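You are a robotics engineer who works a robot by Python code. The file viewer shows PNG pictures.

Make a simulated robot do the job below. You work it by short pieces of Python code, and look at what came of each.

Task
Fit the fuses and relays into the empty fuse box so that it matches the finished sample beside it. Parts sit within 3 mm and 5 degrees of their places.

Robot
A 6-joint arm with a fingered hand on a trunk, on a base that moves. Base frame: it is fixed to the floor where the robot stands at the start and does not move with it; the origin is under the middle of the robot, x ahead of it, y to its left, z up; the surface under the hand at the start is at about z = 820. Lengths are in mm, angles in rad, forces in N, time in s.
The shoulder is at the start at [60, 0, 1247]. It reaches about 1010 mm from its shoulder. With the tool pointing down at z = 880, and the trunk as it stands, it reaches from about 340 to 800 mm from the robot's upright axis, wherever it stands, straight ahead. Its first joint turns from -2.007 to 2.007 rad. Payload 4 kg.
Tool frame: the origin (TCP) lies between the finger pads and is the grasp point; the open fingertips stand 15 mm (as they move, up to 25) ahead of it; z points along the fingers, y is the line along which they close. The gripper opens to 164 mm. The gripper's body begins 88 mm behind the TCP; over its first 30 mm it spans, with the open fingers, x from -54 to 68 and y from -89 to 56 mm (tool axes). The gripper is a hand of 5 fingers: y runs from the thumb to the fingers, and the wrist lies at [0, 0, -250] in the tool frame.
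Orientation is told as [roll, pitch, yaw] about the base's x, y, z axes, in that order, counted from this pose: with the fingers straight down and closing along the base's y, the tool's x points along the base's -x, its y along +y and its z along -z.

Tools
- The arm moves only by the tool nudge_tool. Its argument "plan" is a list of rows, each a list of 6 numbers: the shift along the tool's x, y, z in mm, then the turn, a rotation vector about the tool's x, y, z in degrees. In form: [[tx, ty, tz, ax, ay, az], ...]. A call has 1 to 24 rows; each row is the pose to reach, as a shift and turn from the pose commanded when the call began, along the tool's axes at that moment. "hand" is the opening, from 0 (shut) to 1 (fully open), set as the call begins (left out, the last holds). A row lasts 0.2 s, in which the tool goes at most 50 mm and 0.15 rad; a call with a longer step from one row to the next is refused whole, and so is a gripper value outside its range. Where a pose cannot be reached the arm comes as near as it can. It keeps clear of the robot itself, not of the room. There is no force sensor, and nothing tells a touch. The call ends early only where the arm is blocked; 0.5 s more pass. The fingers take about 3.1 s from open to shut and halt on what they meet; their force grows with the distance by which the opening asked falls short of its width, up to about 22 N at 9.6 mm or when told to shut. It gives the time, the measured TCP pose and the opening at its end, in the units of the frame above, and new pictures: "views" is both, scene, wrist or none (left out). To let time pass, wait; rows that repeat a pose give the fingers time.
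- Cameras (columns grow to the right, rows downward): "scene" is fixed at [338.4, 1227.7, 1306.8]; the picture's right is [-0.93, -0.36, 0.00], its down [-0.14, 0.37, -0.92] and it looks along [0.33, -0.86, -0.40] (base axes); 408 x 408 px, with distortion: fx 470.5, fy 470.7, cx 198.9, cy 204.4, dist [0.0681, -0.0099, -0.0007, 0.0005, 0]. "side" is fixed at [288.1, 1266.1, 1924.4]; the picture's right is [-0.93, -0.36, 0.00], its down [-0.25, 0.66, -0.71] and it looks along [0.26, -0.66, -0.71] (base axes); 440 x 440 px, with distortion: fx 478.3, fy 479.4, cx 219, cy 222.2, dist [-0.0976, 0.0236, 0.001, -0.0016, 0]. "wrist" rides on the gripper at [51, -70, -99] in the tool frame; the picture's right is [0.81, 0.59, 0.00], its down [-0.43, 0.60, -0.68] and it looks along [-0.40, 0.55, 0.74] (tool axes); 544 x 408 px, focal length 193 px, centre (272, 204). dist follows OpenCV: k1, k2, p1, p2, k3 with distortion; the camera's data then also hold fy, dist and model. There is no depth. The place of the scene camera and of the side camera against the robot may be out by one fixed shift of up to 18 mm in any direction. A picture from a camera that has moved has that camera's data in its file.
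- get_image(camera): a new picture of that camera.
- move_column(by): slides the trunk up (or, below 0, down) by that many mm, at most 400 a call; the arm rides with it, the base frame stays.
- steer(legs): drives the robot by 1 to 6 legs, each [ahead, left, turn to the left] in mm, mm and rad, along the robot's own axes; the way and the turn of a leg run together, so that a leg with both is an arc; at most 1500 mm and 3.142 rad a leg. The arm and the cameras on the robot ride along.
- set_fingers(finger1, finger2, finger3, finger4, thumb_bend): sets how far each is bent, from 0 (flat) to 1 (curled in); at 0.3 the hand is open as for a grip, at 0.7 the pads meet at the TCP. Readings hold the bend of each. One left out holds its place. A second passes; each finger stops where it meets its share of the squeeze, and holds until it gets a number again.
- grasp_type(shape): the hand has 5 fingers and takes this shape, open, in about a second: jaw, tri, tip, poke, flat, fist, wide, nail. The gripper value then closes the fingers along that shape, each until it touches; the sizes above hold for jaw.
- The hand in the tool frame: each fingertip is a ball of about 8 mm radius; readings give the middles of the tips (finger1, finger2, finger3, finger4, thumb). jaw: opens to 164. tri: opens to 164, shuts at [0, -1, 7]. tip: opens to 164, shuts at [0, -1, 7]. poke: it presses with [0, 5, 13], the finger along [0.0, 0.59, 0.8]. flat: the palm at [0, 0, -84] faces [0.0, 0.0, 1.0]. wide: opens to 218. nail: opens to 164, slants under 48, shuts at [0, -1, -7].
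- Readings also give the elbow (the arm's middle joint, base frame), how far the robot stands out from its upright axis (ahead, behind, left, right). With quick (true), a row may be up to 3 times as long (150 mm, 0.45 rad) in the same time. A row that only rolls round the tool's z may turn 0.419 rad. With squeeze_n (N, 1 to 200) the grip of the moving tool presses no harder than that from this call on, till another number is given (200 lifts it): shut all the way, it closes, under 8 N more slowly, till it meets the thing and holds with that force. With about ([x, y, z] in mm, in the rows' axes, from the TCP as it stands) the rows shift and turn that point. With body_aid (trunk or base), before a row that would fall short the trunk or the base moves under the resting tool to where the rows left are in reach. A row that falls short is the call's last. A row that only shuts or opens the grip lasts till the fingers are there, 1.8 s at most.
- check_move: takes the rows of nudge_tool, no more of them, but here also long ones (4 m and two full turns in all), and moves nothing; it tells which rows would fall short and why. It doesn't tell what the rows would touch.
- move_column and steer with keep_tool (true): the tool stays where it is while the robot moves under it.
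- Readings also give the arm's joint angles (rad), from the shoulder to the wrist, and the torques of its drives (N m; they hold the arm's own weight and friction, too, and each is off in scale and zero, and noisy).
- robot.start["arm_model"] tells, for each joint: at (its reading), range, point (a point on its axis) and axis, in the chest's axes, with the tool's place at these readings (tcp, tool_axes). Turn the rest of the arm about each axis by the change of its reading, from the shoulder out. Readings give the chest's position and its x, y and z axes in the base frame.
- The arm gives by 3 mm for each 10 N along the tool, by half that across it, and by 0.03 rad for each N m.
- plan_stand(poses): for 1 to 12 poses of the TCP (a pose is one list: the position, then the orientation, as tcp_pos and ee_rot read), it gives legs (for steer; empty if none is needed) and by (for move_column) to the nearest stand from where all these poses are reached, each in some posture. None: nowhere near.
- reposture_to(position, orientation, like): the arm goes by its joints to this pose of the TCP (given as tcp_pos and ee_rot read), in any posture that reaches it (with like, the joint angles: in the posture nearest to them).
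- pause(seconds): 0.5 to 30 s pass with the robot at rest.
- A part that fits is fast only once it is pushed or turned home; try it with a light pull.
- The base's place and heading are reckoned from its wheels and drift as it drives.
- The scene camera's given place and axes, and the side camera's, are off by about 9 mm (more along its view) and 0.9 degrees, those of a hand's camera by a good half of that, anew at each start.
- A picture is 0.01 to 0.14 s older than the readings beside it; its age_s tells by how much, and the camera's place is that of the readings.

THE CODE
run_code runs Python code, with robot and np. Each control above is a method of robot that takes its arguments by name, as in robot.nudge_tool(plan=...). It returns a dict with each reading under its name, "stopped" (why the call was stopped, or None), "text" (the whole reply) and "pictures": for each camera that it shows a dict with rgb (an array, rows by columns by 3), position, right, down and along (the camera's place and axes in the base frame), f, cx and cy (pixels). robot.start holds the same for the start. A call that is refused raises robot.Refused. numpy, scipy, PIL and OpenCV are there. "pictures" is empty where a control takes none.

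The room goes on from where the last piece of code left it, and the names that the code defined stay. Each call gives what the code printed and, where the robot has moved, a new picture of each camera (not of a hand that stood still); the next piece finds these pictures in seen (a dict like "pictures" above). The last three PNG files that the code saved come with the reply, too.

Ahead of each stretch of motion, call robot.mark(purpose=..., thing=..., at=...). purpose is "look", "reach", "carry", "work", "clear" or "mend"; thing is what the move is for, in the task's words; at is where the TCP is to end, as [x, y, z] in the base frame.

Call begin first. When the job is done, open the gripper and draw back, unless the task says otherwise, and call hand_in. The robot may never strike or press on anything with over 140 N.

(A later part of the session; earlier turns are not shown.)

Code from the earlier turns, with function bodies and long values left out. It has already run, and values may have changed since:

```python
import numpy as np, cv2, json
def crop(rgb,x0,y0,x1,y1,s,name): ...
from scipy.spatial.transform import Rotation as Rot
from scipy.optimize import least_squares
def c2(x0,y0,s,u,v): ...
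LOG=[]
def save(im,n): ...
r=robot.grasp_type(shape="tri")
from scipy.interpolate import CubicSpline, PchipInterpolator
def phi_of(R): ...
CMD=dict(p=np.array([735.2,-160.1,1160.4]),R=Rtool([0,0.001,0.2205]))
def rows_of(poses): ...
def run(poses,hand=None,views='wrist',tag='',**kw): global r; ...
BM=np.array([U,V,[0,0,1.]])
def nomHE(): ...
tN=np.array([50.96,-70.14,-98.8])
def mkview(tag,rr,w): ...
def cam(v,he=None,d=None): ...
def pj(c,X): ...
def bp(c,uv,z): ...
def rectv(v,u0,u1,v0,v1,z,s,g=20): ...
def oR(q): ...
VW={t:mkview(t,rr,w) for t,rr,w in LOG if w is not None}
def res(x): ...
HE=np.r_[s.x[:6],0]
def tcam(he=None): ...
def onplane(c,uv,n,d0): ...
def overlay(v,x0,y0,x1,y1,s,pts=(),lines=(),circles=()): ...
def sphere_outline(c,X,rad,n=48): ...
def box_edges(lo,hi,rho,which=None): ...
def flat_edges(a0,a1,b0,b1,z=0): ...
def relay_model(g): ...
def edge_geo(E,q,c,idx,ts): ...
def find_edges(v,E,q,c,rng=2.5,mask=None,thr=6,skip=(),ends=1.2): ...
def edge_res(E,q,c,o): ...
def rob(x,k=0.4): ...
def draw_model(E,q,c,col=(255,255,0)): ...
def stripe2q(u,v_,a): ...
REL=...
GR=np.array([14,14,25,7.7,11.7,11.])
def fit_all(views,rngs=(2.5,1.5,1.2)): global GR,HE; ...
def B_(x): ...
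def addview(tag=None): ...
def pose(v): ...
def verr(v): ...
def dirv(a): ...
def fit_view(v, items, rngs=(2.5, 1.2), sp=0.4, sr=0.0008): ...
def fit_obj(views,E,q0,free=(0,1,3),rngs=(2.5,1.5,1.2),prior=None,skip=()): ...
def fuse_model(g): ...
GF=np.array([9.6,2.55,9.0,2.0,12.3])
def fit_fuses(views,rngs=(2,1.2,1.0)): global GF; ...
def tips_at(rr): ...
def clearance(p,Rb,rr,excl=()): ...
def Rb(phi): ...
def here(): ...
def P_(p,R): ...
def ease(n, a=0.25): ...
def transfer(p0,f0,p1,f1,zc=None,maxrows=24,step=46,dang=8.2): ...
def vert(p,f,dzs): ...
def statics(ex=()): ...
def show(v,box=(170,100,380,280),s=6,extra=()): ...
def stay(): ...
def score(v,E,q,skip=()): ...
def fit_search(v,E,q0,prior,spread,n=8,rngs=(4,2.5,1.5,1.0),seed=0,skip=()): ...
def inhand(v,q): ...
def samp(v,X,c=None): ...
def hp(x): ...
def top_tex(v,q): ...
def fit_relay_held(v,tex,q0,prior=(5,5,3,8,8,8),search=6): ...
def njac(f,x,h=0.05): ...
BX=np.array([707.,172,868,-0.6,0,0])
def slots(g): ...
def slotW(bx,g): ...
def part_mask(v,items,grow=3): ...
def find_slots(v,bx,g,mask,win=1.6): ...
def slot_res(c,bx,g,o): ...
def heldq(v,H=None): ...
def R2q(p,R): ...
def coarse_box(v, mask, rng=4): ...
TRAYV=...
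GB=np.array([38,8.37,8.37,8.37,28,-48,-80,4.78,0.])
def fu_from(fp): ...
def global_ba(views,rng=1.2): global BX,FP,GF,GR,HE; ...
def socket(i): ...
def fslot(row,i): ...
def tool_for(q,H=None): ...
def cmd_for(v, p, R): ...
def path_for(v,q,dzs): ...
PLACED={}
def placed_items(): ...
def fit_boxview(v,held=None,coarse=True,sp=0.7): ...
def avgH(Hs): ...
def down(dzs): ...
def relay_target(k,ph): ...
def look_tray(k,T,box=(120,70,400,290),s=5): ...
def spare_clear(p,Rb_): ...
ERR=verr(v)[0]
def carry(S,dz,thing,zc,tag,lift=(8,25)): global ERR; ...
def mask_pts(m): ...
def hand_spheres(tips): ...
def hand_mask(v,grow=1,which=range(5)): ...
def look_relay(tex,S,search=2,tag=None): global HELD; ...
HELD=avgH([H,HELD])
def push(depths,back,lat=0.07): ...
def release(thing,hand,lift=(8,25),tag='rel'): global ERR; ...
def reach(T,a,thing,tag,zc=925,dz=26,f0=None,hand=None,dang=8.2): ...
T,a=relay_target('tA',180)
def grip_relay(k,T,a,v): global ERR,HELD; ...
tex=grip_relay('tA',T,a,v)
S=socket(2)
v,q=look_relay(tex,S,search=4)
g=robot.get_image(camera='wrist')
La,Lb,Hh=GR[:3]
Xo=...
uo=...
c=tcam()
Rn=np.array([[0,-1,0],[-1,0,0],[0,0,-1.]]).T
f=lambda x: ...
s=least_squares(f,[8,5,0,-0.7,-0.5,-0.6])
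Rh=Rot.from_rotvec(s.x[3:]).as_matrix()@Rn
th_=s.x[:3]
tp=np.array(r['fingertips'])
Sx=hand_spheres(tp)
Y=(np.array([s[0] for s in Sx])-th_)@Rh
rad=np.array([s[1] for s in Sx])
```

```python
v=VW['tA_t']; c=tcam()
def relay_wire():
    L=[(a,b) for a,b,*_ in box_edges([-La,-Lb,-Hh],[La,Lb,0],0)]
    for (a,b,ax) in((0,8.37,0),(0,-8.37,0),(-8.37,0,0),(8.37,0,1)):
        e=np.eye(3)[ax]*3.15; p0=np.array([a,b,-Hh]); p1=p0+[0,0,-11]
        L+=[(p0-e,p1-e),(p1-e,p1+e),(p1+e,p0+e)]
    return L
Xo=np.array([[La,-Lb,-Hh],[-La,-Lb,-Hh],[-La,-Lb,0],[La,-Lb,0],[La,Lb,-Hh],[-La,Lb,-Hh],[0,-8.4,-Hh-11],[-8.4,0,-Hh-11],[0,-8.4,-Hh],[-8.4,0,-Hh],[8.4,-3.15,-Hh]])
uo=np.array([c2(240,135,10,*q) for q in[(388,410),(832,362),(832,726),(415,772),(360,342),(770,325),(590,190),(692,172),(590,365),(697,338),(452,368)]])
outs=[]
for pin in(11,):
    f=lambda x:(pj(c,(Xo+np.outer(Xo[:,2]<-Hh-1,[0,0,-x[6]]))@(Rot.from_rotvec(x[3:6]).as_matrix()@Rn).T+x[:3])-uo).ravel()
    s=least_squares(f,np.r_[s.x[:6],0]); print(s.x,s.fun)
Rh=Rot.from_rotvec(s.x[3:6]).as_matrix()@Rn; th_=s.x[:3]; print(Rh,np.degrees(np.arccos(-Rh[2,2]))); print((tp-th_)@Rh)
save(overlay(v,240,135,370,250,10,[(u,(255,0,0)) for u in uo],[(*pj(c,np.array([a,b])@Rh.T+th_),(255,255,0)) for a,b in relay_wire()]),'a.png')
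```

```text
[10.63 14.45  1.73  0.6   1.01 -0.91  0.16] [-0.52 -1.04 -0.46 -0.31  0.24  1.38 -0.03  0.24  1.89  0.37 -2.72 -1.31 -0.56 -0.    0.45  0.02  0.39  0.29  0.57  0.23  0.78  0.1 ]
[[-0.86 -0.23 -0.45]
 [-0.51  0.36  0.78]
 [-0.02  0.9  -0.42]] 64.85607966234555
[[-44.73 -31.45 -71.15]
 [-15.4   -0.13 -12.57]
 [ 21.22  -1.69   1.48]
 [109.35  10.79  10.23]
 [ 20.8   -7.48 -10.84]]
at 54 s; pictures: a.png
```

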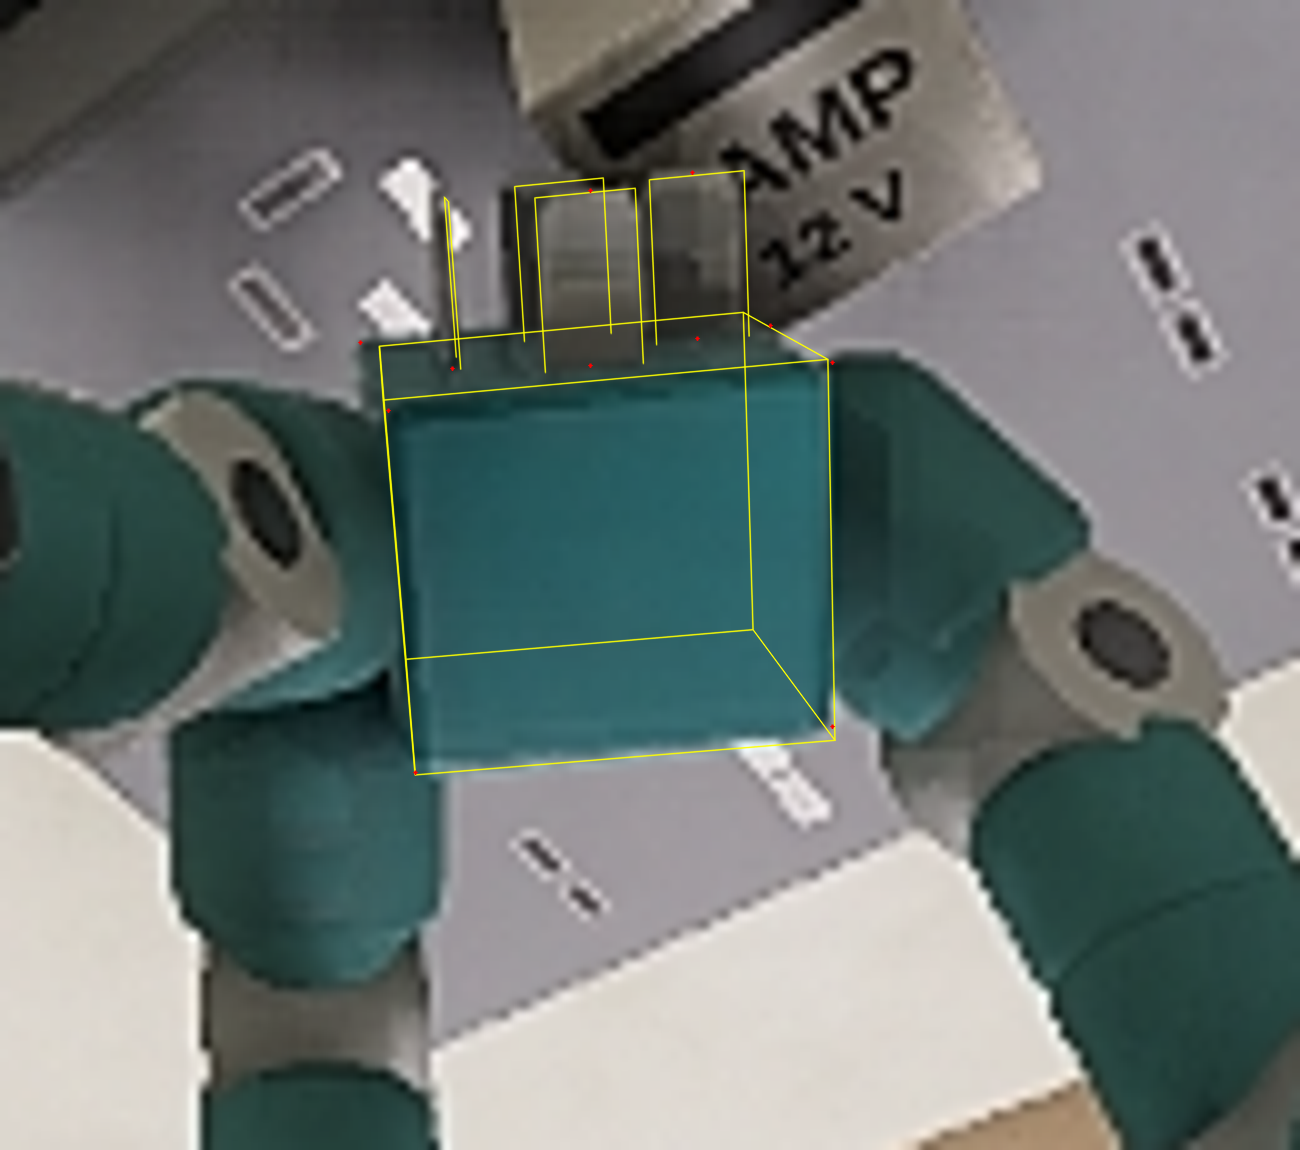

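```python
keep=[0,1,2,3,4,6,7,8,9,10]
f=lambda x:(pj(c,Xo[keep]@(Rot.from_rotvec(x[3:6]).as_matrix()@Rn).T+x[:3])-uo[keep]).ravel()
s=least_squares(f,s.x[:6]); print(s.x,s.fun)
Rh=Rot.from_rotvec(s.x[3:6]).as_matrix()@Rn; th_=s.x[:3]; print(Rh,np.degrees(np.arccos(-Rh[2,2]))); print((tp-th_)@Rh)
save(overlay(v,240,135,370,250,8,[(u,(255,0,0)) for u in uo],[(*pj(c,np.array([a,b])@Rh.T+th_),(255,255,0)) for a,b in relay_wire()]),'a.png')
HELD=(th_,Rh)
save(rectv(VW['tB_t'],590,745,40,160,865,6,10),'b.png')
print(bp(cam(VW['wA_t2']),[c2(100,60,4,70,303),c2(150,20,9,565,55)],865))
```

```text
[10.02 14.34  2.82  0.64  1.02 -0.85] [ 0.12 -0.66 -0.33 -0.22 -0.08  0.73  0.41  0.29  0.15 -0.4  -0.4   0.31 -0.3  -0.07  0.4   0.26 -0.32 -0.21  0.39 -0.07]
[[-0.84 -0.27 -0.46]
 [-0.53  0.3   0.79]
 [-0.08  0.92 -0.39]] 66.83088490991263
[[-43.17 -32.69 -72.11]
 [-15.83  -1.73 -12.38]
 [ 20.79  -1.61   1.74]
 [108.01  15.76  11.23]
 [ 20.73  -6.99 -10.78]]
[[610.29 288.65 865.  ]
 [729.3  287.9  865.  ]]
at 54 s; pictures: a.png, b.png
```

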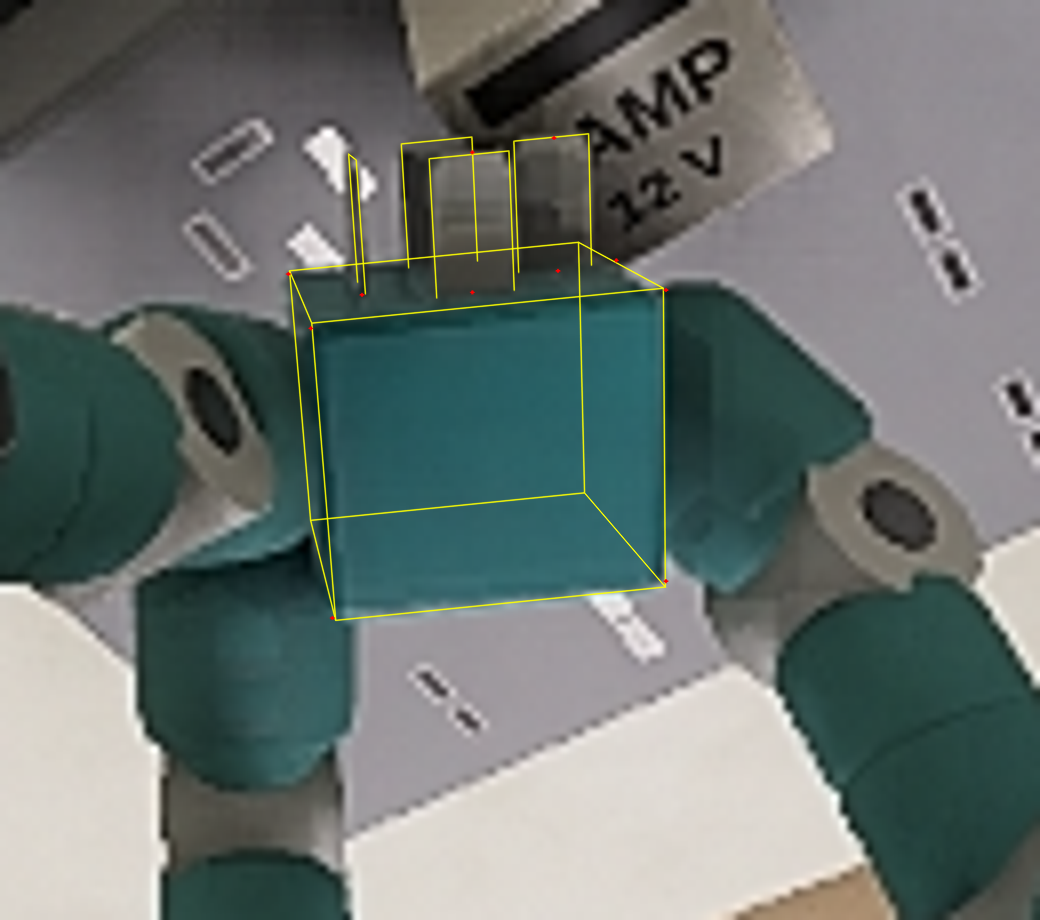

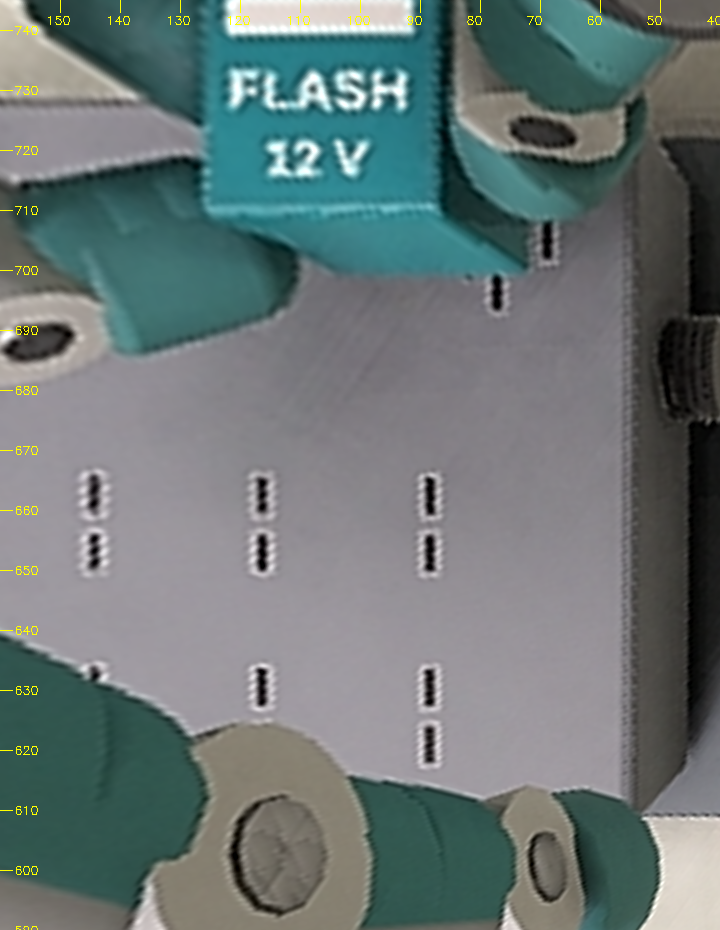

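```python
SH=np.array([216.7+58.8*np.cos(0.2195),-113.4+58.8*np.sin(0.2195),0]); SHb=BM@SH; print(SHb)
f1=(tp[0]-th_)@Rh; hdir=Rh@(np.r_[f1[:2],0]/np.linalg.norm(f1[:2]))
w=Rh[:,2]+np.tan(np.radians(7))*hdir; w/=np.linalg.norm(w); alpha=np.arccos(-w[2])
foot=np.array([632,73,865.]); pins=np.array([[a,b,-Hh-11] for a,b in[(3.15,8.4),(-3.15,8.4),(3.15,-8.4),(-3.15,-8.4),(8.4,3.15),(8.4,-3.15),(-11.5,0)]])@Rh.T+th_
pf=foot.copy()
for it in range(3):
    rad=pf-SHb; rad[2]=0; rad/=np.linalg.norm(rad); tan=np.cross([0,0,1],rad)
    def Rtilt(phi,al): return Rot.from_rotvec(-al*tan).as_matrix()@Rb(phi)
    phi=least_squares(lambda x:Rtilt(x[0],alpha)@w-[0,0,1],[67.]).x[0]; Rf=Rtilt(phi,alpha)
    pw=pins@Rf.T; pf=foot-np.r_[(Rf@(th_+Rh@[0,0,-Hh-11]))[:2],pw[:,2].min()]
print(np.degrees(alpha),phi,pf,'\npins',pw+pf,'\nrelay',R2q(pf+Rf@th_,Rf@Rh))
def box_d(X,lo,hi): return np.linalg.norm(np.maximum(np.maximum(lo-X,X-hi),0),axis=1)
def room(p,R,tips,extra=()):
    S=hand_spheres(tips)+[(tN+HE[:3]+np.array([5,-7,-10]),24)]+list(extra); X=np.array([s[0] for s in S])@R.T+p; rad=np.array([s[1] for s in S])
    o={'table':X[:,2]-820-rad,'box':box_d(X,np.array([609,55,820]),np.array([730,289,865]))-rad,'plate':box_d(X,np.array([596,42,820]),np.array([743,302,826]))-rad}
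    for k,(kk,q) in PLACED.items():
        h=np.array([GR[0],GR[1],GR[2]]) if kk=='R' else np.array([GF[0],GF[1],GF[4]])
        o[k]=box_d(X,q[:3]-h,q[:3]+h*[1,1,0])-rad
    return {k:(round(float(d.min()),1),int(d.argmin()//27)+1) for k,d in o.items() if d.min()<15}
print(room(pf,Rf,tp))
ERR=np.array([-0.6,-0.5,1.0]); p,f=here(); f=f%360
ph=pf+[0,0,65]; pathA=[P_(p+[0,0,12],f)]+transfer(p+[0,0,12],f,ph+[0,0,10],phi,zc=955)
n=9; pathB=[(B_(ph+[0,0,10]-np.array([0,0,50.])*(k/n)**2-ERR),BM.T@Rtilt(phi,alpha*s_)) for k,s_ in zip(range(1,n+1),ease(n,0.12))]
pathB+=[(B_(pf+[0,0,d]-ERR),BM.T@Rf) for d in(14,8)]
ex=[(x,1) for x in pins]
for pp,RR in pathA+pathB: print(BM@pp+ERR,room(BM@pp+ERR,BM@RR,tp,ex))
print(len(pathA),len(pathB),np.degrees(np.diff(ease(n,0.12)).max()*alpha))
print(robot.check_move(plan=rows_of(pathA[::2]+[pathA[-1]]+pathB))['text'])
```

```text
[ 245.54 -157.96    0.  ]
63.217747418943944 52.17198966455885 [637.01  54.41 894.71] 
pins [[640.92  73.1  865.12]
 [638.7   78.96 865.74]
 [625.3   67.04 866.36]
 [623.08  72.9  866.97]
 [637.89  66.32 865.  ]
 [632.04  64.05 865.46]
 [627.94  83.7  867.17]] 
relay [635.7   70.7  901.56 -69.02  -4.23   5.58]
{'table': (6.2, 1), 'box': (13.4, 5), 'plate': (7.7, 1)}
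[703.85 229.05 924.94] {'R3': (9.3, 6)}
[702.66 225.93 932.14] {}
[699.08 216.58 939.89] {}
[694.31 204.1  946.86] {}
[689.53 191.63 952.44] {}
[684.76 179.15 955.  ] {}
[679.98 166.68 955.  ] {}
[675.21 154.2  955.  ] {}
[670.43 141.73 955.  ] {}
[665.66 129.25 955.  ] {}
[660.88 116.78 955.  ] {}
[656.11 104.31 956.92] {}
[651.33  91.83 960.12] {}
[646.56  79.36 963.32] {}
[641.78  66.88 966.51] {}
[638.2   57.53 968.91] {}
[637.01  54.41 969.71] {}
[637.01  54.41 969.09] {}
[637.01  54.41 967.24] {}
[637.01  54.41 964.16] {}
[637.01  54.41 959.84] {}
[637.01  54.41 954.28] {}
[637.01  54.41 947.49] {}
[637.01  54.41 939.46] {}
[637.01  54.41 930.21] {}
[637.01  54.41 919.71] {}
[637.01  54.41 908.71] {'box': (13.0, 6)}
[637.01  54.41 902.71] {'table': (14.2, 1), 'box': (7.0, 6), 'plate': (13.2, 1)}
17 11 7.976070936034988
would fall short: row 17, 18 (row 17: joint 3 at its end (1 is at the shoulder); short by 7.0 mm and 0.157 rad; no clear posture reaches the last pose from here; it does with the base -71.0 mm ahead and 71.0 to the left; it does with the tool turned by [-0.192, 0.157, -0.087] rad about the base axes; with body_aid the robot looks for a place from which the rows are in reach)
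fingertips at the last pose, as now bent (base frame): [[546.0, 229.0, 844.0], [594.0, 219.0, 898.0], [615.0, 188.0, 908.0], [678.0, 126.0, 908.0], [609.0, 187.0, 897.0]]
at 54 s; pictures: scene, wrist, side
```

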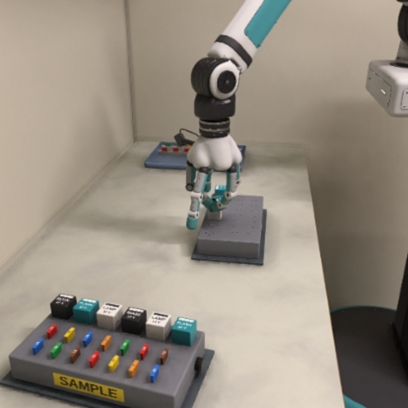

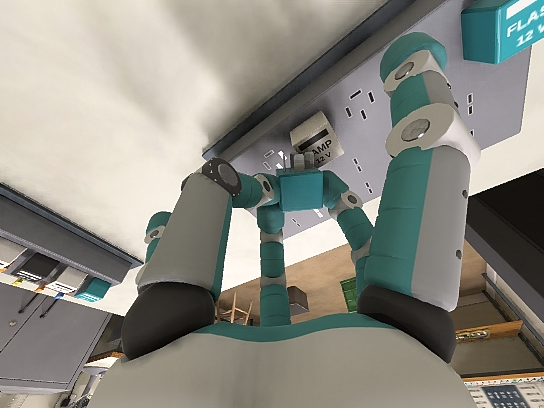

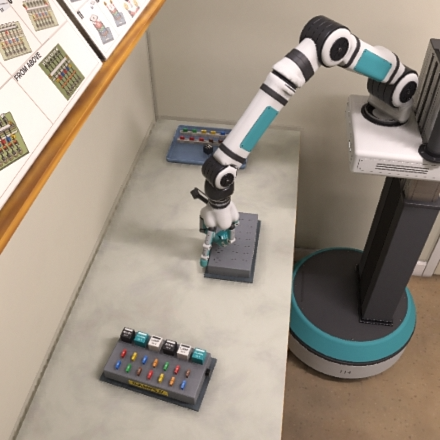

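```python
def plan_set(az,foot):
    rad=dirv(az); tan=np.cross([0,0,1],rad)
    Rtilt=lambda phi,al:Rot.from_rotvec(-al*tan).as_matrix()@Rb(phi)
    phi=least_squares(lambda x:Rtilt(x[0],alpha)@w-[0,0,1],[az+24.]).x[0]; Rf=Rtilt(phi,alpha)
    pw=pins@Rf.T; pf=foot-np.r_[(Rf@(th_+Rh@[0,0,-Hh-11]))[:2],pw[:,2].min()]
    p,f=here(); f=f%360; p1=p+[0,0,14]; n=17; S_=ease(n,0.12); path=[P_(p1,f)]
    for k,s_ in enumerate(S_):
        t=(k+1)/n; X=p1+(pf-p1)*min(1,s_*1.15); X[2]=np.interp(t,[0,.25,.6,.85,1],[p1[2],952,965,940,pf[2]+24])
        path.append((B_(X-ERR),BM.T@Rtilt(f+(phi-f)*s_,alpha*np.clip((s_-0.05)/0.95,0,1))))
    path+=[(B_(pf+[0,0,d]-ERR),BM.T@Rf) for d in(14,8)]
    return path,pf,Rf,phi,Rtilt,pw+pf
for az in(55,65,75):
    path,pf,Rf,phi,Rtilt,pw=plan_set(az,np.array([632,72,865.]))
    print(az,phi,pf,room(pf,Rf,tp),R2q(pf+Rf@th_,Rf@Rh),pw[:,1].min(),pw[:,1].max())
    print([room(BM@pp+ERR,BM@RR,tp,ex) for pp,RR in path], max(Rot.from_matrix(a[1].T@b[1]).magnitude() for a,b in zip(path,path[1:])))
    print(robot.check_move(plan=rows_of(path+[(B_(pf-ERR),BM.T@Rf)]))['text'])
```

```text
55 78.69158471056801 [644.78  57.6  894.71] {'table': (6.2, 1), 'box': (12.8, 5)} [636.34  71.59 901.56 -42.5   -4.23   5.58] 63.676988182187706 80.3230118178123
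[{'R3': (11.3, 6)}, {}, {}, {}, {}, {}, {}, {}, {}, {}, {}, {}, {}, {}, {}, {}, {}, {}, {'box': (13.0, 6)}, {'table': (14.2, 1), 'box': (7.0, 6)}] 0.1405479926122922
would fall short: row 9, 10, 11, 12, 13, 14, 15, 16, 17, 18, 19, 20, 21 (row 9: joint 6 at its end (1 is at the shoulder); short by 9.0 mm and 0.087 rad; another posture of the arm reaches the last pose; with body_aid the robot looks for a place from which the rows are in reach)
fingertips at the last pose, as now bent (base frame): [[543.0, 201.0, 836.0], [590.0, 214.0, 890.0], [623.0, 195.0, 900.0], [707.0, 168.0, 900.0], [618.0, 192.0, 889.0]]
65 88.69158471247758 [647.09  60.04 894.71] {'table': (6.2, 1), 'box': (11.8, 5)} [636.35  72.35 901.56 -32.5   -4.23   5.58] 63.22456593037839 80.77543406962161
[{'R3': (11.3, 6)}, {}, {}, {}, {}, {}, {}, {}, {}, {}, {}, {}, {}, {}, {}, {}, {}, {}, {'box': (13.0, 6)}, {'table': (14.2, 1), 'box': (7.0, 6)}] 0.13098400143595948
would fall short: row 9, 10, 11, 12, 13, 14, 15, 16, 17, 18, 19, 20, 21 (row 9: joint 6 at its end (1 is at the shoulder); short by 8.0 mm and 0.07 rad; another posture of the arm reaches the last pose; with body_aid the robot looks for a place from which the rows are in reach)
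fingertips at the last pose, as now bent (base frame): [[545.0, 191.0, 836.0], [589.0, 212.0, 890.0], [625.0, 200.0, 900.0], [712.0, 187.0, 899.0], [620.0, 195.0, 889.0]]
75 98.69158471309862 [648.94  62.84 894.71] {'table': (6.2, 1), 'box': (10.4, 5), 'plate': (13.9, 1)} [636.22  73.1  901.56 -22.5   -4.23   5.58] 63.03878080223475 80.96121919776525
[{'R3': (11.3, 6)}, {}, {}, {}, {}, {}, {}, {}, {}, {}, {}, {}, {}, {}, {}, {}, {}, {}, {'box': (13.0, 6)}, {'table': (14.2, 1), 'box': (7.0, 6)}] 0.12178643018723666
would fall short: row 9, 10, 11, 12, 13, 14, 15, 16, 17, 18, 19, 20, 21 (row 9: joint 6 at its end (1 is at the shoulder); short by 7.0 mm and 0.052 rad; another posture of the arm reaches the last pose; with body_aid the robot looks for a place from which the rows are in reach)
fingertips at the last pose, as now bent (base frame): [[549.0, 182.0, 836.0], [588.0, 210.0, 890.0], [626.0, 204.0, 900.0], [714.0, 207.0, 900.0], [622.0, 198.0, 889.0]]
at 54 s; pictures: scene, wrist, side
```

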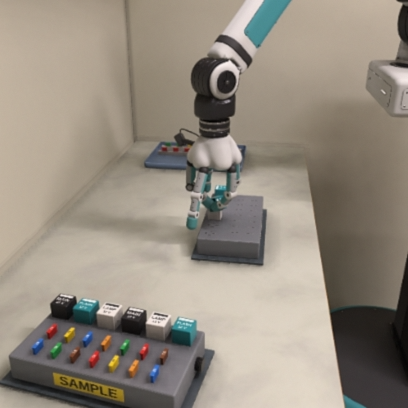

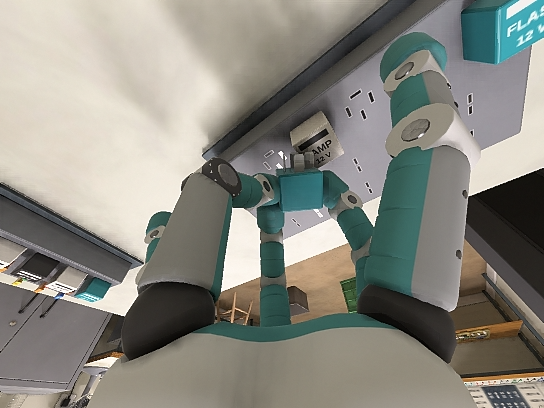

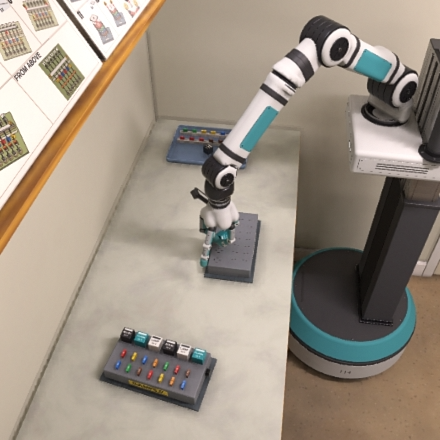

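```python
AM=robot.start['arm_model']; at=np.array(AM['at']); JP=np.array(AM['point']); JA=np.array(AM['axis']); JR=np.array(AM['range']); JI=[0,1,3,4,5,6]
chp=np.array([219.3,-112.5,1246.2]); chR=np.array(r['chest axes']).T
def fk(q,all_=False):
    R=np.eye(3); t=np.zeros(3); pts=[]
    for j,qq in zip(JI,q):
        pts.append(R@JP[j]+t); Rj=Rot.from_rotvec(JA[j]/np.linalg.norm(JA[j])*(qq-at[j])).as_matrix(); t=t+R@(JP[j]-Rj@JP[j]); R=R@Rj
    p=BM@(chR@(R@AM['tcp']+t)+chp); Rr=BM@chR@R@np.array(AM['tool_axes']).T
    return (p,Rr,(np.array(pts)@chR.T+chp)@BM.T) if all_ else (p,Rr)
def ik(p,R,q0):
    def f(q): a,b=fk(q); return np.r_[a-p,300*Rot.from_matrix(b@R.T).as_rotvec(),0.01*(q-q0)]
    s=least_squares(f,np.array(q0,float)); return s.x,np.linalg.norm(s.fun[:6])
qn=np.array(r['joint angles'])[JI]; print(fk(qn)[0],here(),JR[JI].T)
for az in(40,45,50,55,65,75):
    path,pf,Rf,phi,Rtilt,pw=plan_set(az,np.array([632,72,865.]))
    q1,e1=ik(pf,Rf,[0,0.6,2.2,-0.8,-0.8,0]); q2,e2=ik(pf+[0,0,30],Rf,q1)
    print(az,q1,q2,round(e1,2),fk(q1,True)[2][[2,4]].ravel())
```

```text
[702.05 228.99 914.21] (array([703.85, 229.05, 912.94]), np.float64(179.14741242949535)) [[-1.95 -0.31  0.03 -2.86 -1.41 -3.  ]
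 [ 1.95  2.71  2.57  2.86  1.41  3.  ]]
40 [-0.31  1.    2.45 -0.36 -1.39 -0.53] [-0.31  0.89  2.51 -0.36 -1.35 -0.51] 0.0 [ 551.36  -62.43 1404.3   469.69  -88.71 1007.39]
45 [-0.23  0.99  2.43 -0.5  -1.35 -0.56] [-0.23  0.88  2.49 -0.51 -1.3  -0.54] 0.0 [ 556.26  -84.53 1406.65  484.32 -102.25 1007.39]
50 [-0.17  0.98  2.4  -0.64 -1.3  -0.57] [-0.17  0.88  2.46 -0.65 -1.26 -0.55] 0.0 [ 558.96 -103.57 1409.03  500.07 -114.46 1007.39]
55 [-0.12  0.98  2.37 -0.78 -1.25 -0.57] [-0.12  0.87  2.42 -0.79 -1.21 -0.54] 0.0 [ 560.23 -119.27 1411.1   516.82 -125.25 1007.39]
65 [-0.05  0.97  2.29 -1.03 -1.16 -0.52] [-0.05  0.87  2.34 -1.05 -1.14 -0.48] 0.0 [ 560.97 -141.19 1413.38  552.82 -142.25 1007.39]
75 [-0.02  0.97  2.19 -1.28 -1.11 -0.44] [-0.02  0.88  2.24 -1.3  -1.1  -0.39] 0.0 [ 561.9  -152.6  1412.4   591.23 -152.75 1007.39]
at 54 s; pictures: none, as the robot has not moved
```

```python
path,pf,Rf,phi,Rtilt,pw=plan_set(65,np.array([632,72,865.]))
p,f=here(); f%=360
qs0,_=ik(p+[0,0,14],BM@CMD['R'],qn)
pa=np.array([668,95,962.]); ra=pa-SHb; ra[2]=0; ra/=np.linalg.norm(ra)
Ra=Rot.from_rotvec(-np.radians(40)*np.cross([0,0,1],ra)).as_matrix()@Rb(100)
qa,_=ik(pa,Ra,[-0.5,0.7,2.2,0,-0.4,-1.2]); qa[3]=0
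qb,_=ik(pf+[0,0,30],Rf,[-0.05,0.87,2.34,-1.05,-1.14,-0.48]); print(qs0,qa,qb)
sp=PchipInterpolator([0,0.62,1],np.array([qs0,qa,qb]))
def joint_path(ss,lift=0):
    out=[]
    for s_ in ss:
        a,b=fk(sp(s_)); out.append((B_(a+[0,0,lift*np.sin(np.pi*min(1,s_/0.62))]-ERR),BM.T@b))
    return out
path=[P_(p+[0,0,14],f)]+joint_path(ease(19,0.1),8)+[(B_(pf+[0,0,d]-ERR),BM.T@Rf) for d in(18,9)]
for (pp,RR),(p_,R_) in zip(path,[(CMD['p'],CMD['R'])]+path): print(BM@pp+ERR,'%.2f'%Rot.from_matrix(R_.T@RR).magnitude(),room(BM@pp+ERR,BM@RR,tp,ex))
print(robot.check_move(plan=rows_of(path+[(B_(pf-ERR),BM.T@Rf)]))['text'])
```

```text
[-0.7   0.87  1.52  0.    0.76 -2.43] [-0.55  0.49  2.42  0.   -0.47 -1.21] [-0.05  0.87  2.34 -1.05 -1.14 -0.48]
[703.85 229.05 926.94] 0.01 {'R3': (11.3, 6)}
[700.88 226.4  930.33] 0.03 {'R3': (14.6, 6)}
[691.12 216.65 937.98] 0.11 {}
[677.69 201.32 943.1 ] 0.14 {}
[664.08 183.92 944.51] 0.14 {}
[651.36 165.75 943.64] 0.14 {}
[640.59 148.   941.79] 0.14 {}
[632.89 131.75 940.09] 0.14 {}
[629.4  117.89 939.53] 0.15 {}
[631.29 107.1  941.07] 0.15 {}
[639.67  99.79 945.71] 0.16 {}
[655.5   96.05 954.66] 0.16 {}
[678.    94.64 968.78] 0.16 {}
[695.81  89.57 976.65] 0.12 {}
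[705.47  83.07 975.19] 0.09 {}
[705.45  77.16 966.02] 0.10 {}
[694.95  72.11 952.04] 0.13 {'box': (5.9, 1)}
[674.91  67.02 937.19] 0.16 {'box': (-3.9, 1)}
[654.4   62.03 927.36] 0.14 {}
[647.09  60.04 924.71] 0.05 {}
[647.09  60.04 912.71] 0.00 {}
[647.09  60.04 903.71] 0.00 {'box': (8.0, 6)}
every row is in reach
fingertips at the last pose, as now bent (base frame): [[545.0, 191.0, 836.0], [589.0, 212.0, 890.0], [625.0, 200.0, 900.0], [712.0, 187.0, 899.0], [620.0, 195.0, 889.0]]
at 54 s; pictures: scene, wrist, side
```

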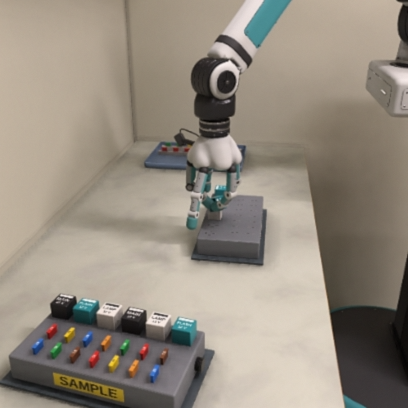

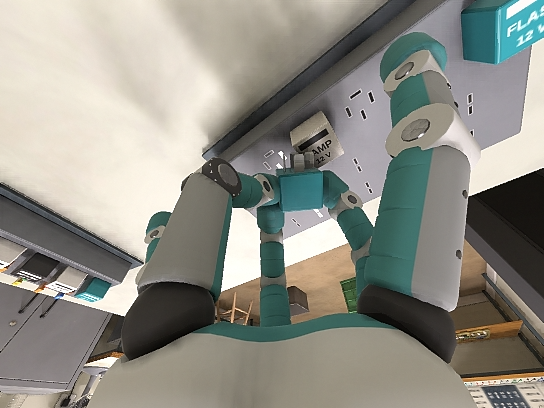

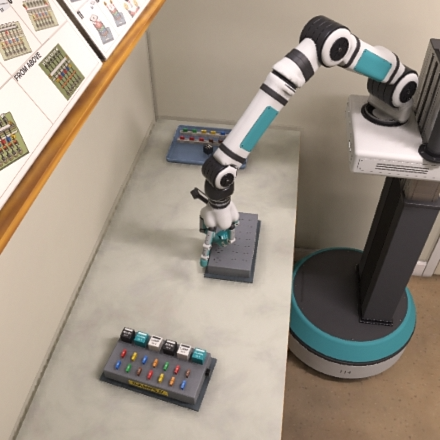

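```python
def tilt_path(p0,f0,p1,f1,az1,n,zs):
    out=[]; rd=lambda X:np.degrees(np.arctan2(*(X-SHb)[[1,0]]))
    for s_ in ease(n,0.1):
        X=p0+(p1-p0)*np.sin(np.pi/2*min(1,s_/0.8)); X[2]=PchipInterpolator([0,0.25,0.7,1],[p0[2],zs[0],zs[1],p1[2]])(s_)
        al=alpha*s_; k=np.clip((s_-0.62)/0.38,0,1); az=rd(X)+(az1-rd(p1))*k
        out.append((B_(X-ERR),BM.T@Rot.from_rotvec(-al*np.cross([0,0,1],dirv(az))).as_matrix()@Rb(f0+(f1-f0)*min(1,s_/0.9))))
    return out
path=[P_(p+[0,0,14],f)]+tilt_path(p+[0,0,14],f,pf+[0,0,28],phi,65,18,(945,948))+[(B_(pf+[0,0,d]-ERR),BM.T@Rf) for d in(16,8)]
qq=qn.copy()
for (pp,RR),(p_,R_) in zip(path,[(CMD['p'],CMD['R'])]+path):
    qq,e=ik(BM@pp+ERR,BM@RR,qq); print(BM@pp+ERR,'%.2f'%Rot.from_matrix(R_.T@RR).magnitude(),qq,room(BM@pp+ERR,BM@RR,tp,ex))
print(robot.check_move(plan=rows_of(path+[(B_(pf-ERR),BM.T@Rf)]))['text'])
```

```text
[703.85 229.05 926.94] 0.01 [-0.71  0.86  1.53  0.    0.75 -2.42] {'R3': (11.3, 6)}
[701.95 223.37 928.58] 0.04 [-0.7   0.84  1.57  0.    0.71 -2.4 ] {'R3': (12.8, 6)}
[696.24 206.39 933.53] 0.11 [-0.68  0.77  1.69  0.    0.61 -2.32] {}
[689.51 186.33 938.96] 0.13 [-0.66  0.7   1.82  0.    0.48 -2.24] {}
[682.98 166.9  943.06] 0.13 [-0.64  0.63  1.94  0.    0.36 -2.15] {}
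[676.76 148.38 945.05] 0.13 [-0.62  0.58  2.05  0.    0.23 -2.06] {}
[670.93 131.04 945.8 ] 0.13 [-0.6   0.54  2.15 -0.    0.1  -1.97] {}
[665.59 115.13 946.45] 0.13 [-0.58  0.51  2.23  0.02 -0.02 -1.91] {}
[660.81 100.89 946.98] 0.13 [-0.56  0.5   2.31  0.01 -0.15 -1.8 ] {}
[656.66  88.52 947.4 ] 0.13 [-0.55  0.49  2.38  0.   -0.28 -1.71] {}
[653.19  78.21 947.71] 0.13 [-0.53  0.49  2.44  0.   -0.41 -1.62] {}
[650.47  70.11 947.91] 0.13 [-0.52  0.51  2.48 -0.01 -0.54 -1.51] {}
[648.53  64.33 948.  ] 0.16 [-0.45  0.54  2.52 -0.19 -0.67 -1.29] {}
[647.4   60.97 947.1 ] 0.17 [-0.37  0.58  2.53 -0.36 -0.79 -1.09] {}
[647.09  60.04 943.51] 0.18 [-0.28  0.64  2.51 -0.53 -0.9  -0.9 ] {}
[647.09  60.04 937.89] 0.18 [-0.2   0.72  2.47 -0.69 -1.   -0.72] {}
[647.09  60.04 930.99] 0.15 [-0.13  0.79  2.42 -0.86 -1.07 -0.59] {}
[647.09  60.04 924.79] 0.10 [-0.07  0.86  2.36 -1.   -1.13 -0.51] {}
[647.09  60.04 922.71] 0.04 [-0.05  0.88  2.34 -1.05 -1.14 -0.49] {}
[647.09  60.04 910.71] 0.00 [-0.05  0.92  2.32 -1.04 -1.15 -0.5 ] {}
[647.09  60.04 902.71] 0.00 [-0.05  0.94  2.3  -1.04 -1.16 -0.51] {'table': (14.2, 1), 'box': (7.0, 6)}
every row is in reach
fingertips at the last pose, as now bent (base frame): [[545.0, 191.0, 836.0], [589.0, 212.0, 890.0], [625.0, 200.0, 900.0], [712.0, 187.0, 899.0], [620.0, 195.0, 889.0]]
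at 54 s; pictures: scene, wrist, side
```

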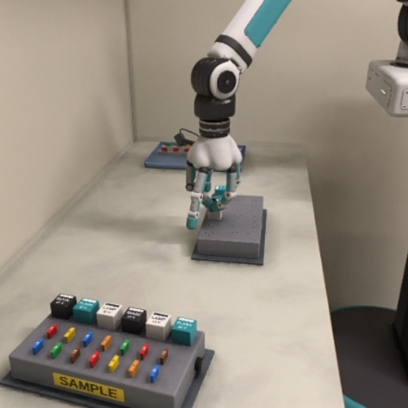

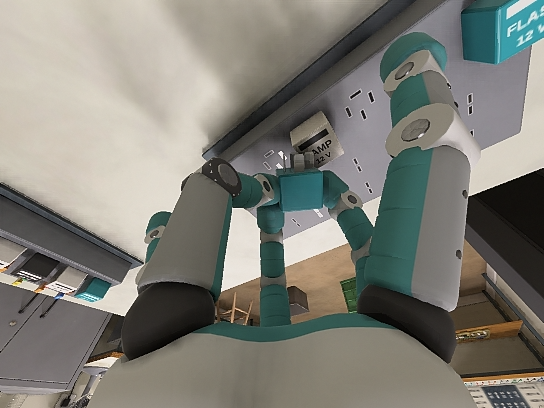

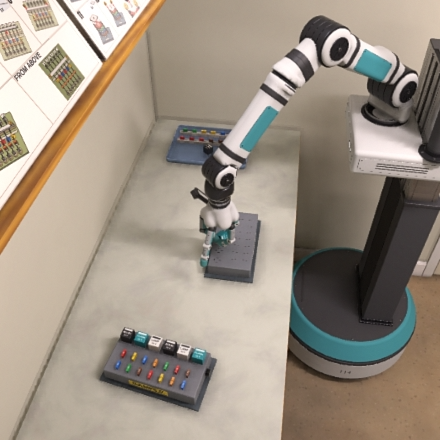

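```python
path=[P_(p+[0,0,14],f)]+tilt_path(p+[0,0,14],f,pf+[0,0,22],phi,65,22,(945,942))+[(B_(pf+[0,0,10]-ERR),BM.T@Rf)]
mx=max(Rot.from_matrix(a[1].T@b[1]).magnitude() for a,b in zip(path,path[1:])); rm=[room(BM@pp+ERR,BM@RR,tp,ex) for pp,RR in path]
ck=robot.check_move(plan=rows_of(path))['text']; print(mx,rm,ck)
assert mx<0.15 and ck.startswith('every') and all(d[0]>7 for o in rm for d in o.values())
robot.mark(purpose="mend",thing="teal relay that slipped in the grip",at=[float(x) for x in B_(pf)])
run(path,tag='m1'); print(r['joint angles'],r['fingertips'])
v=addview(); c=tcam()
save(overlay(v,220,100,390,260,7,[(x,(255,0,0)) for x in pj(cam(v),slotW(BX,GB))],[(*pj(c,np.array([a,b])@Rh.T+th_),(255,255,0)) for a,b in relay_wire()]),'a.png')
crop(seen['scene']['rgb'],200,150,320,260,9,'b.png')
```

```text
0.149352900222455 [{'R3': (11.3, 6)}, {'R3': (12.4, 6)}, {}, {}, {}, {}, {}, {}, {}, {}, {}, {}, {}, {}, {}, {}, {}, {'box': (14.6, 1)}, {}, {}, {}, {}, {}, {'box': (9.0, 6)}] every row is in reach
fingertips at the last pose, as now bent (base frame): [[545.0, 191.0, 846.0], [589.0, 212.0, 900.0], [625.0, 200.0, 910.0], [712.0, 187.0, 909.0], [620.0, 195.0, 899.0]]
m1 t 59.6 stop None uvz [647.16  60.38 903.4 ] err [-0.53 -0.16 -0.31] rot [ 0.06  0.04 -0.08] w 25.6
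[-0.052, 0.941, 0.0, 2.307, -1.037, -1.159, -0.515] [[88.7, -29.7, 4.5], [30.0, 12.3, 7.0], [-7.6, 4.4, -0.2], [-90.6, -29.4, 4.7], [0.2, -6.0, -1.7]]
at 60 s; pictures: scene, wrist, side, a.png, b.png
```

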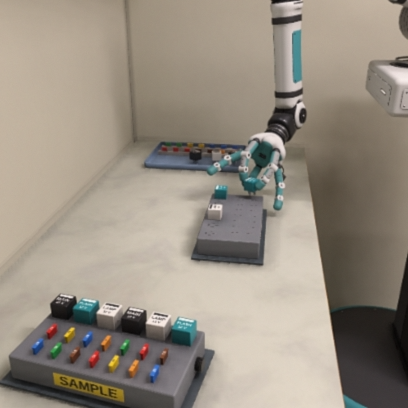

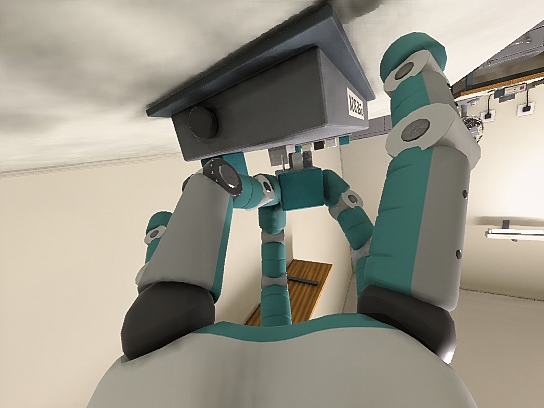

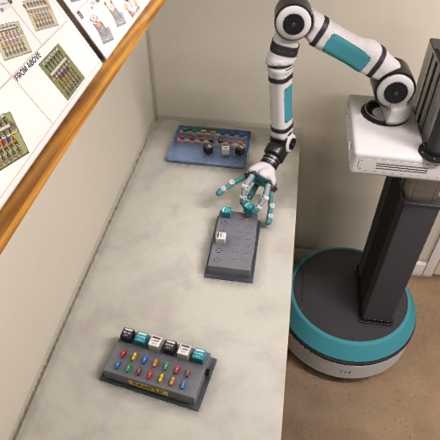

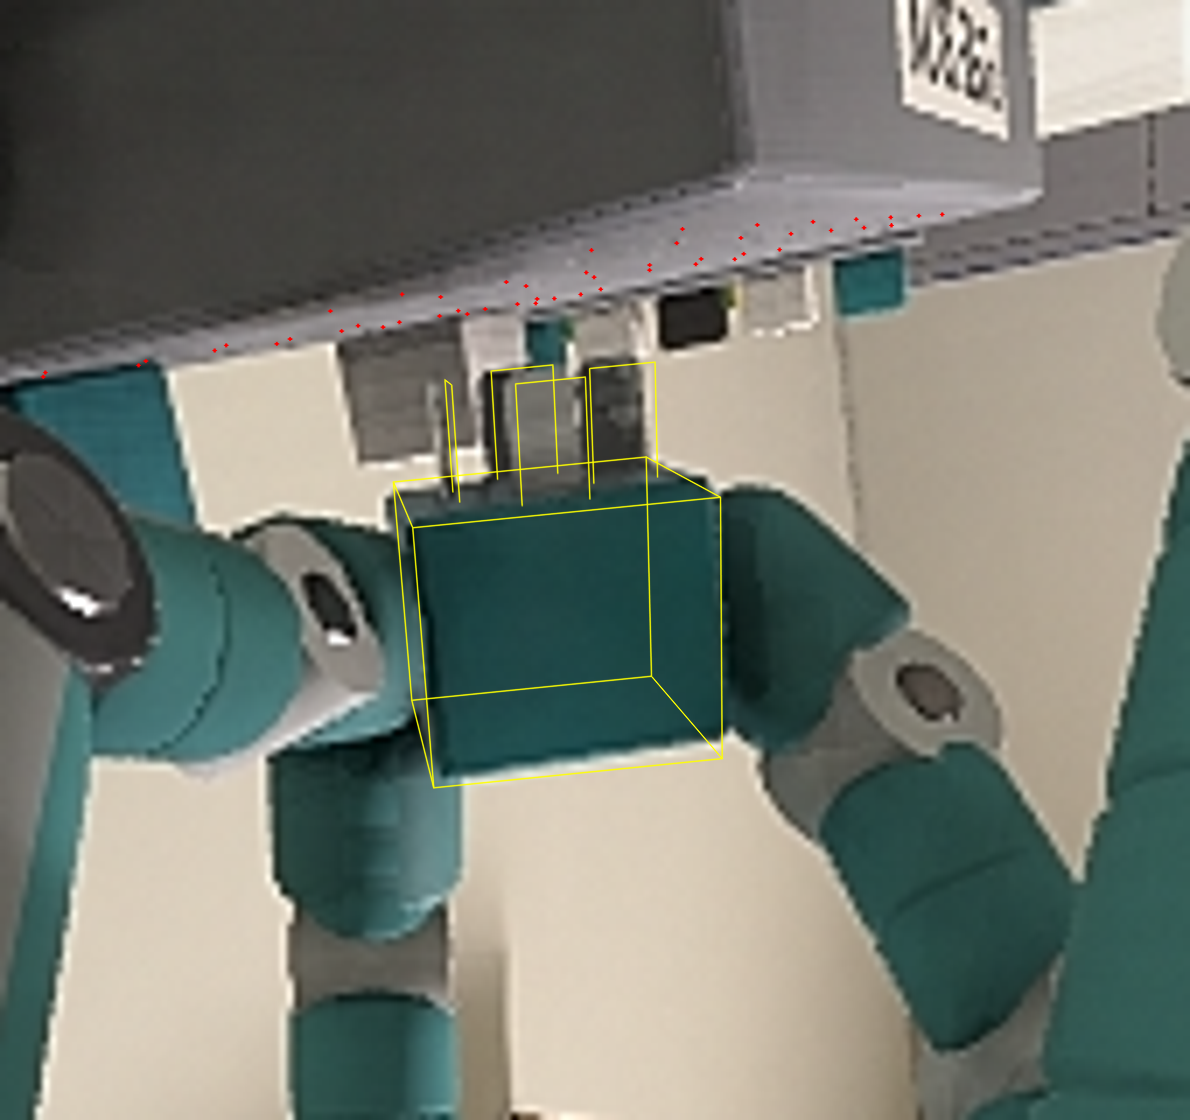

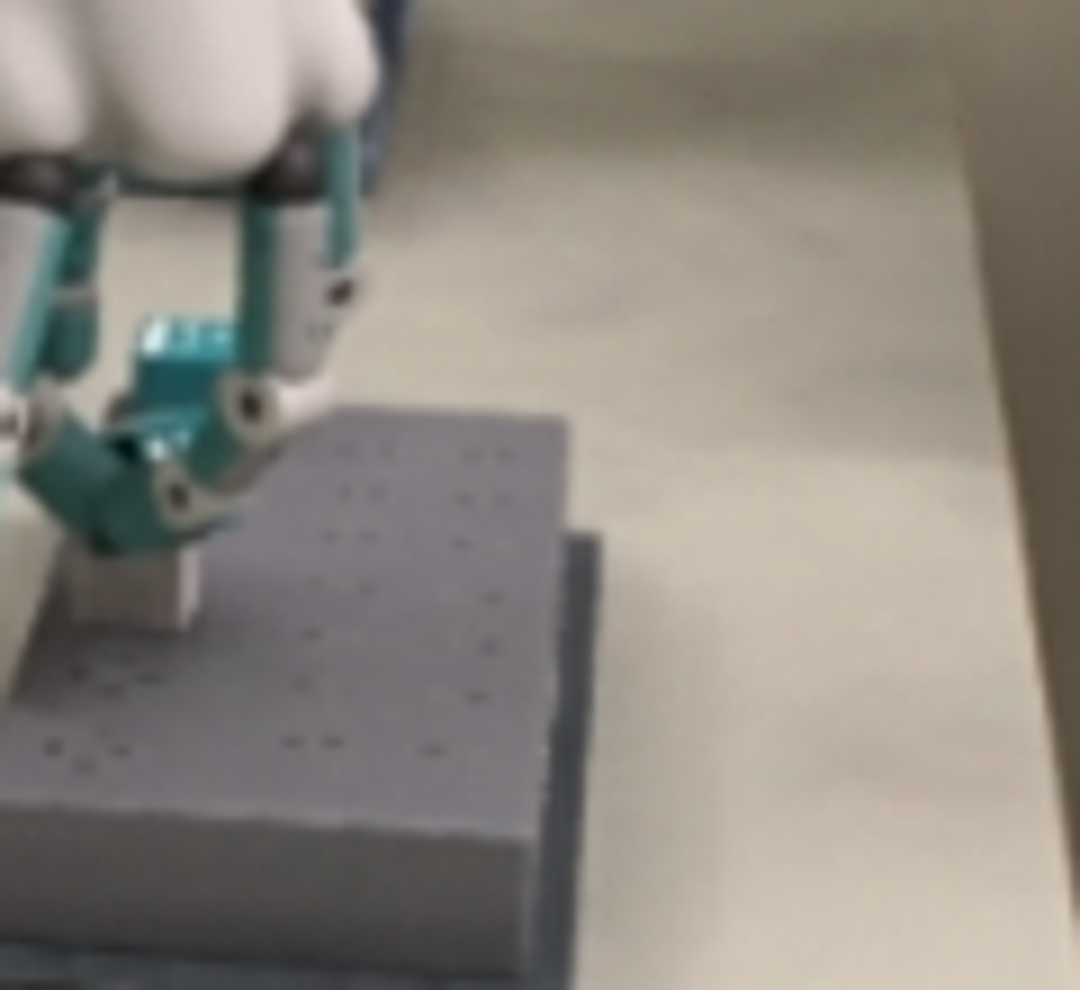

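```python
g=seen['wrist']['rgb'].astype(float); 
crop(np.clip(255*(g/255)**0.6*1.15,0,255).astype(np.uint8),255,135,345,225,14,'a.png')
crop(seen['scene']['rgb'],215,150,295,220,13,'b.png')
print(np.abs(g-v['img']).mean())
```

```text
7.271024065263361
at 60 s; pictures: a.png, b.png
```

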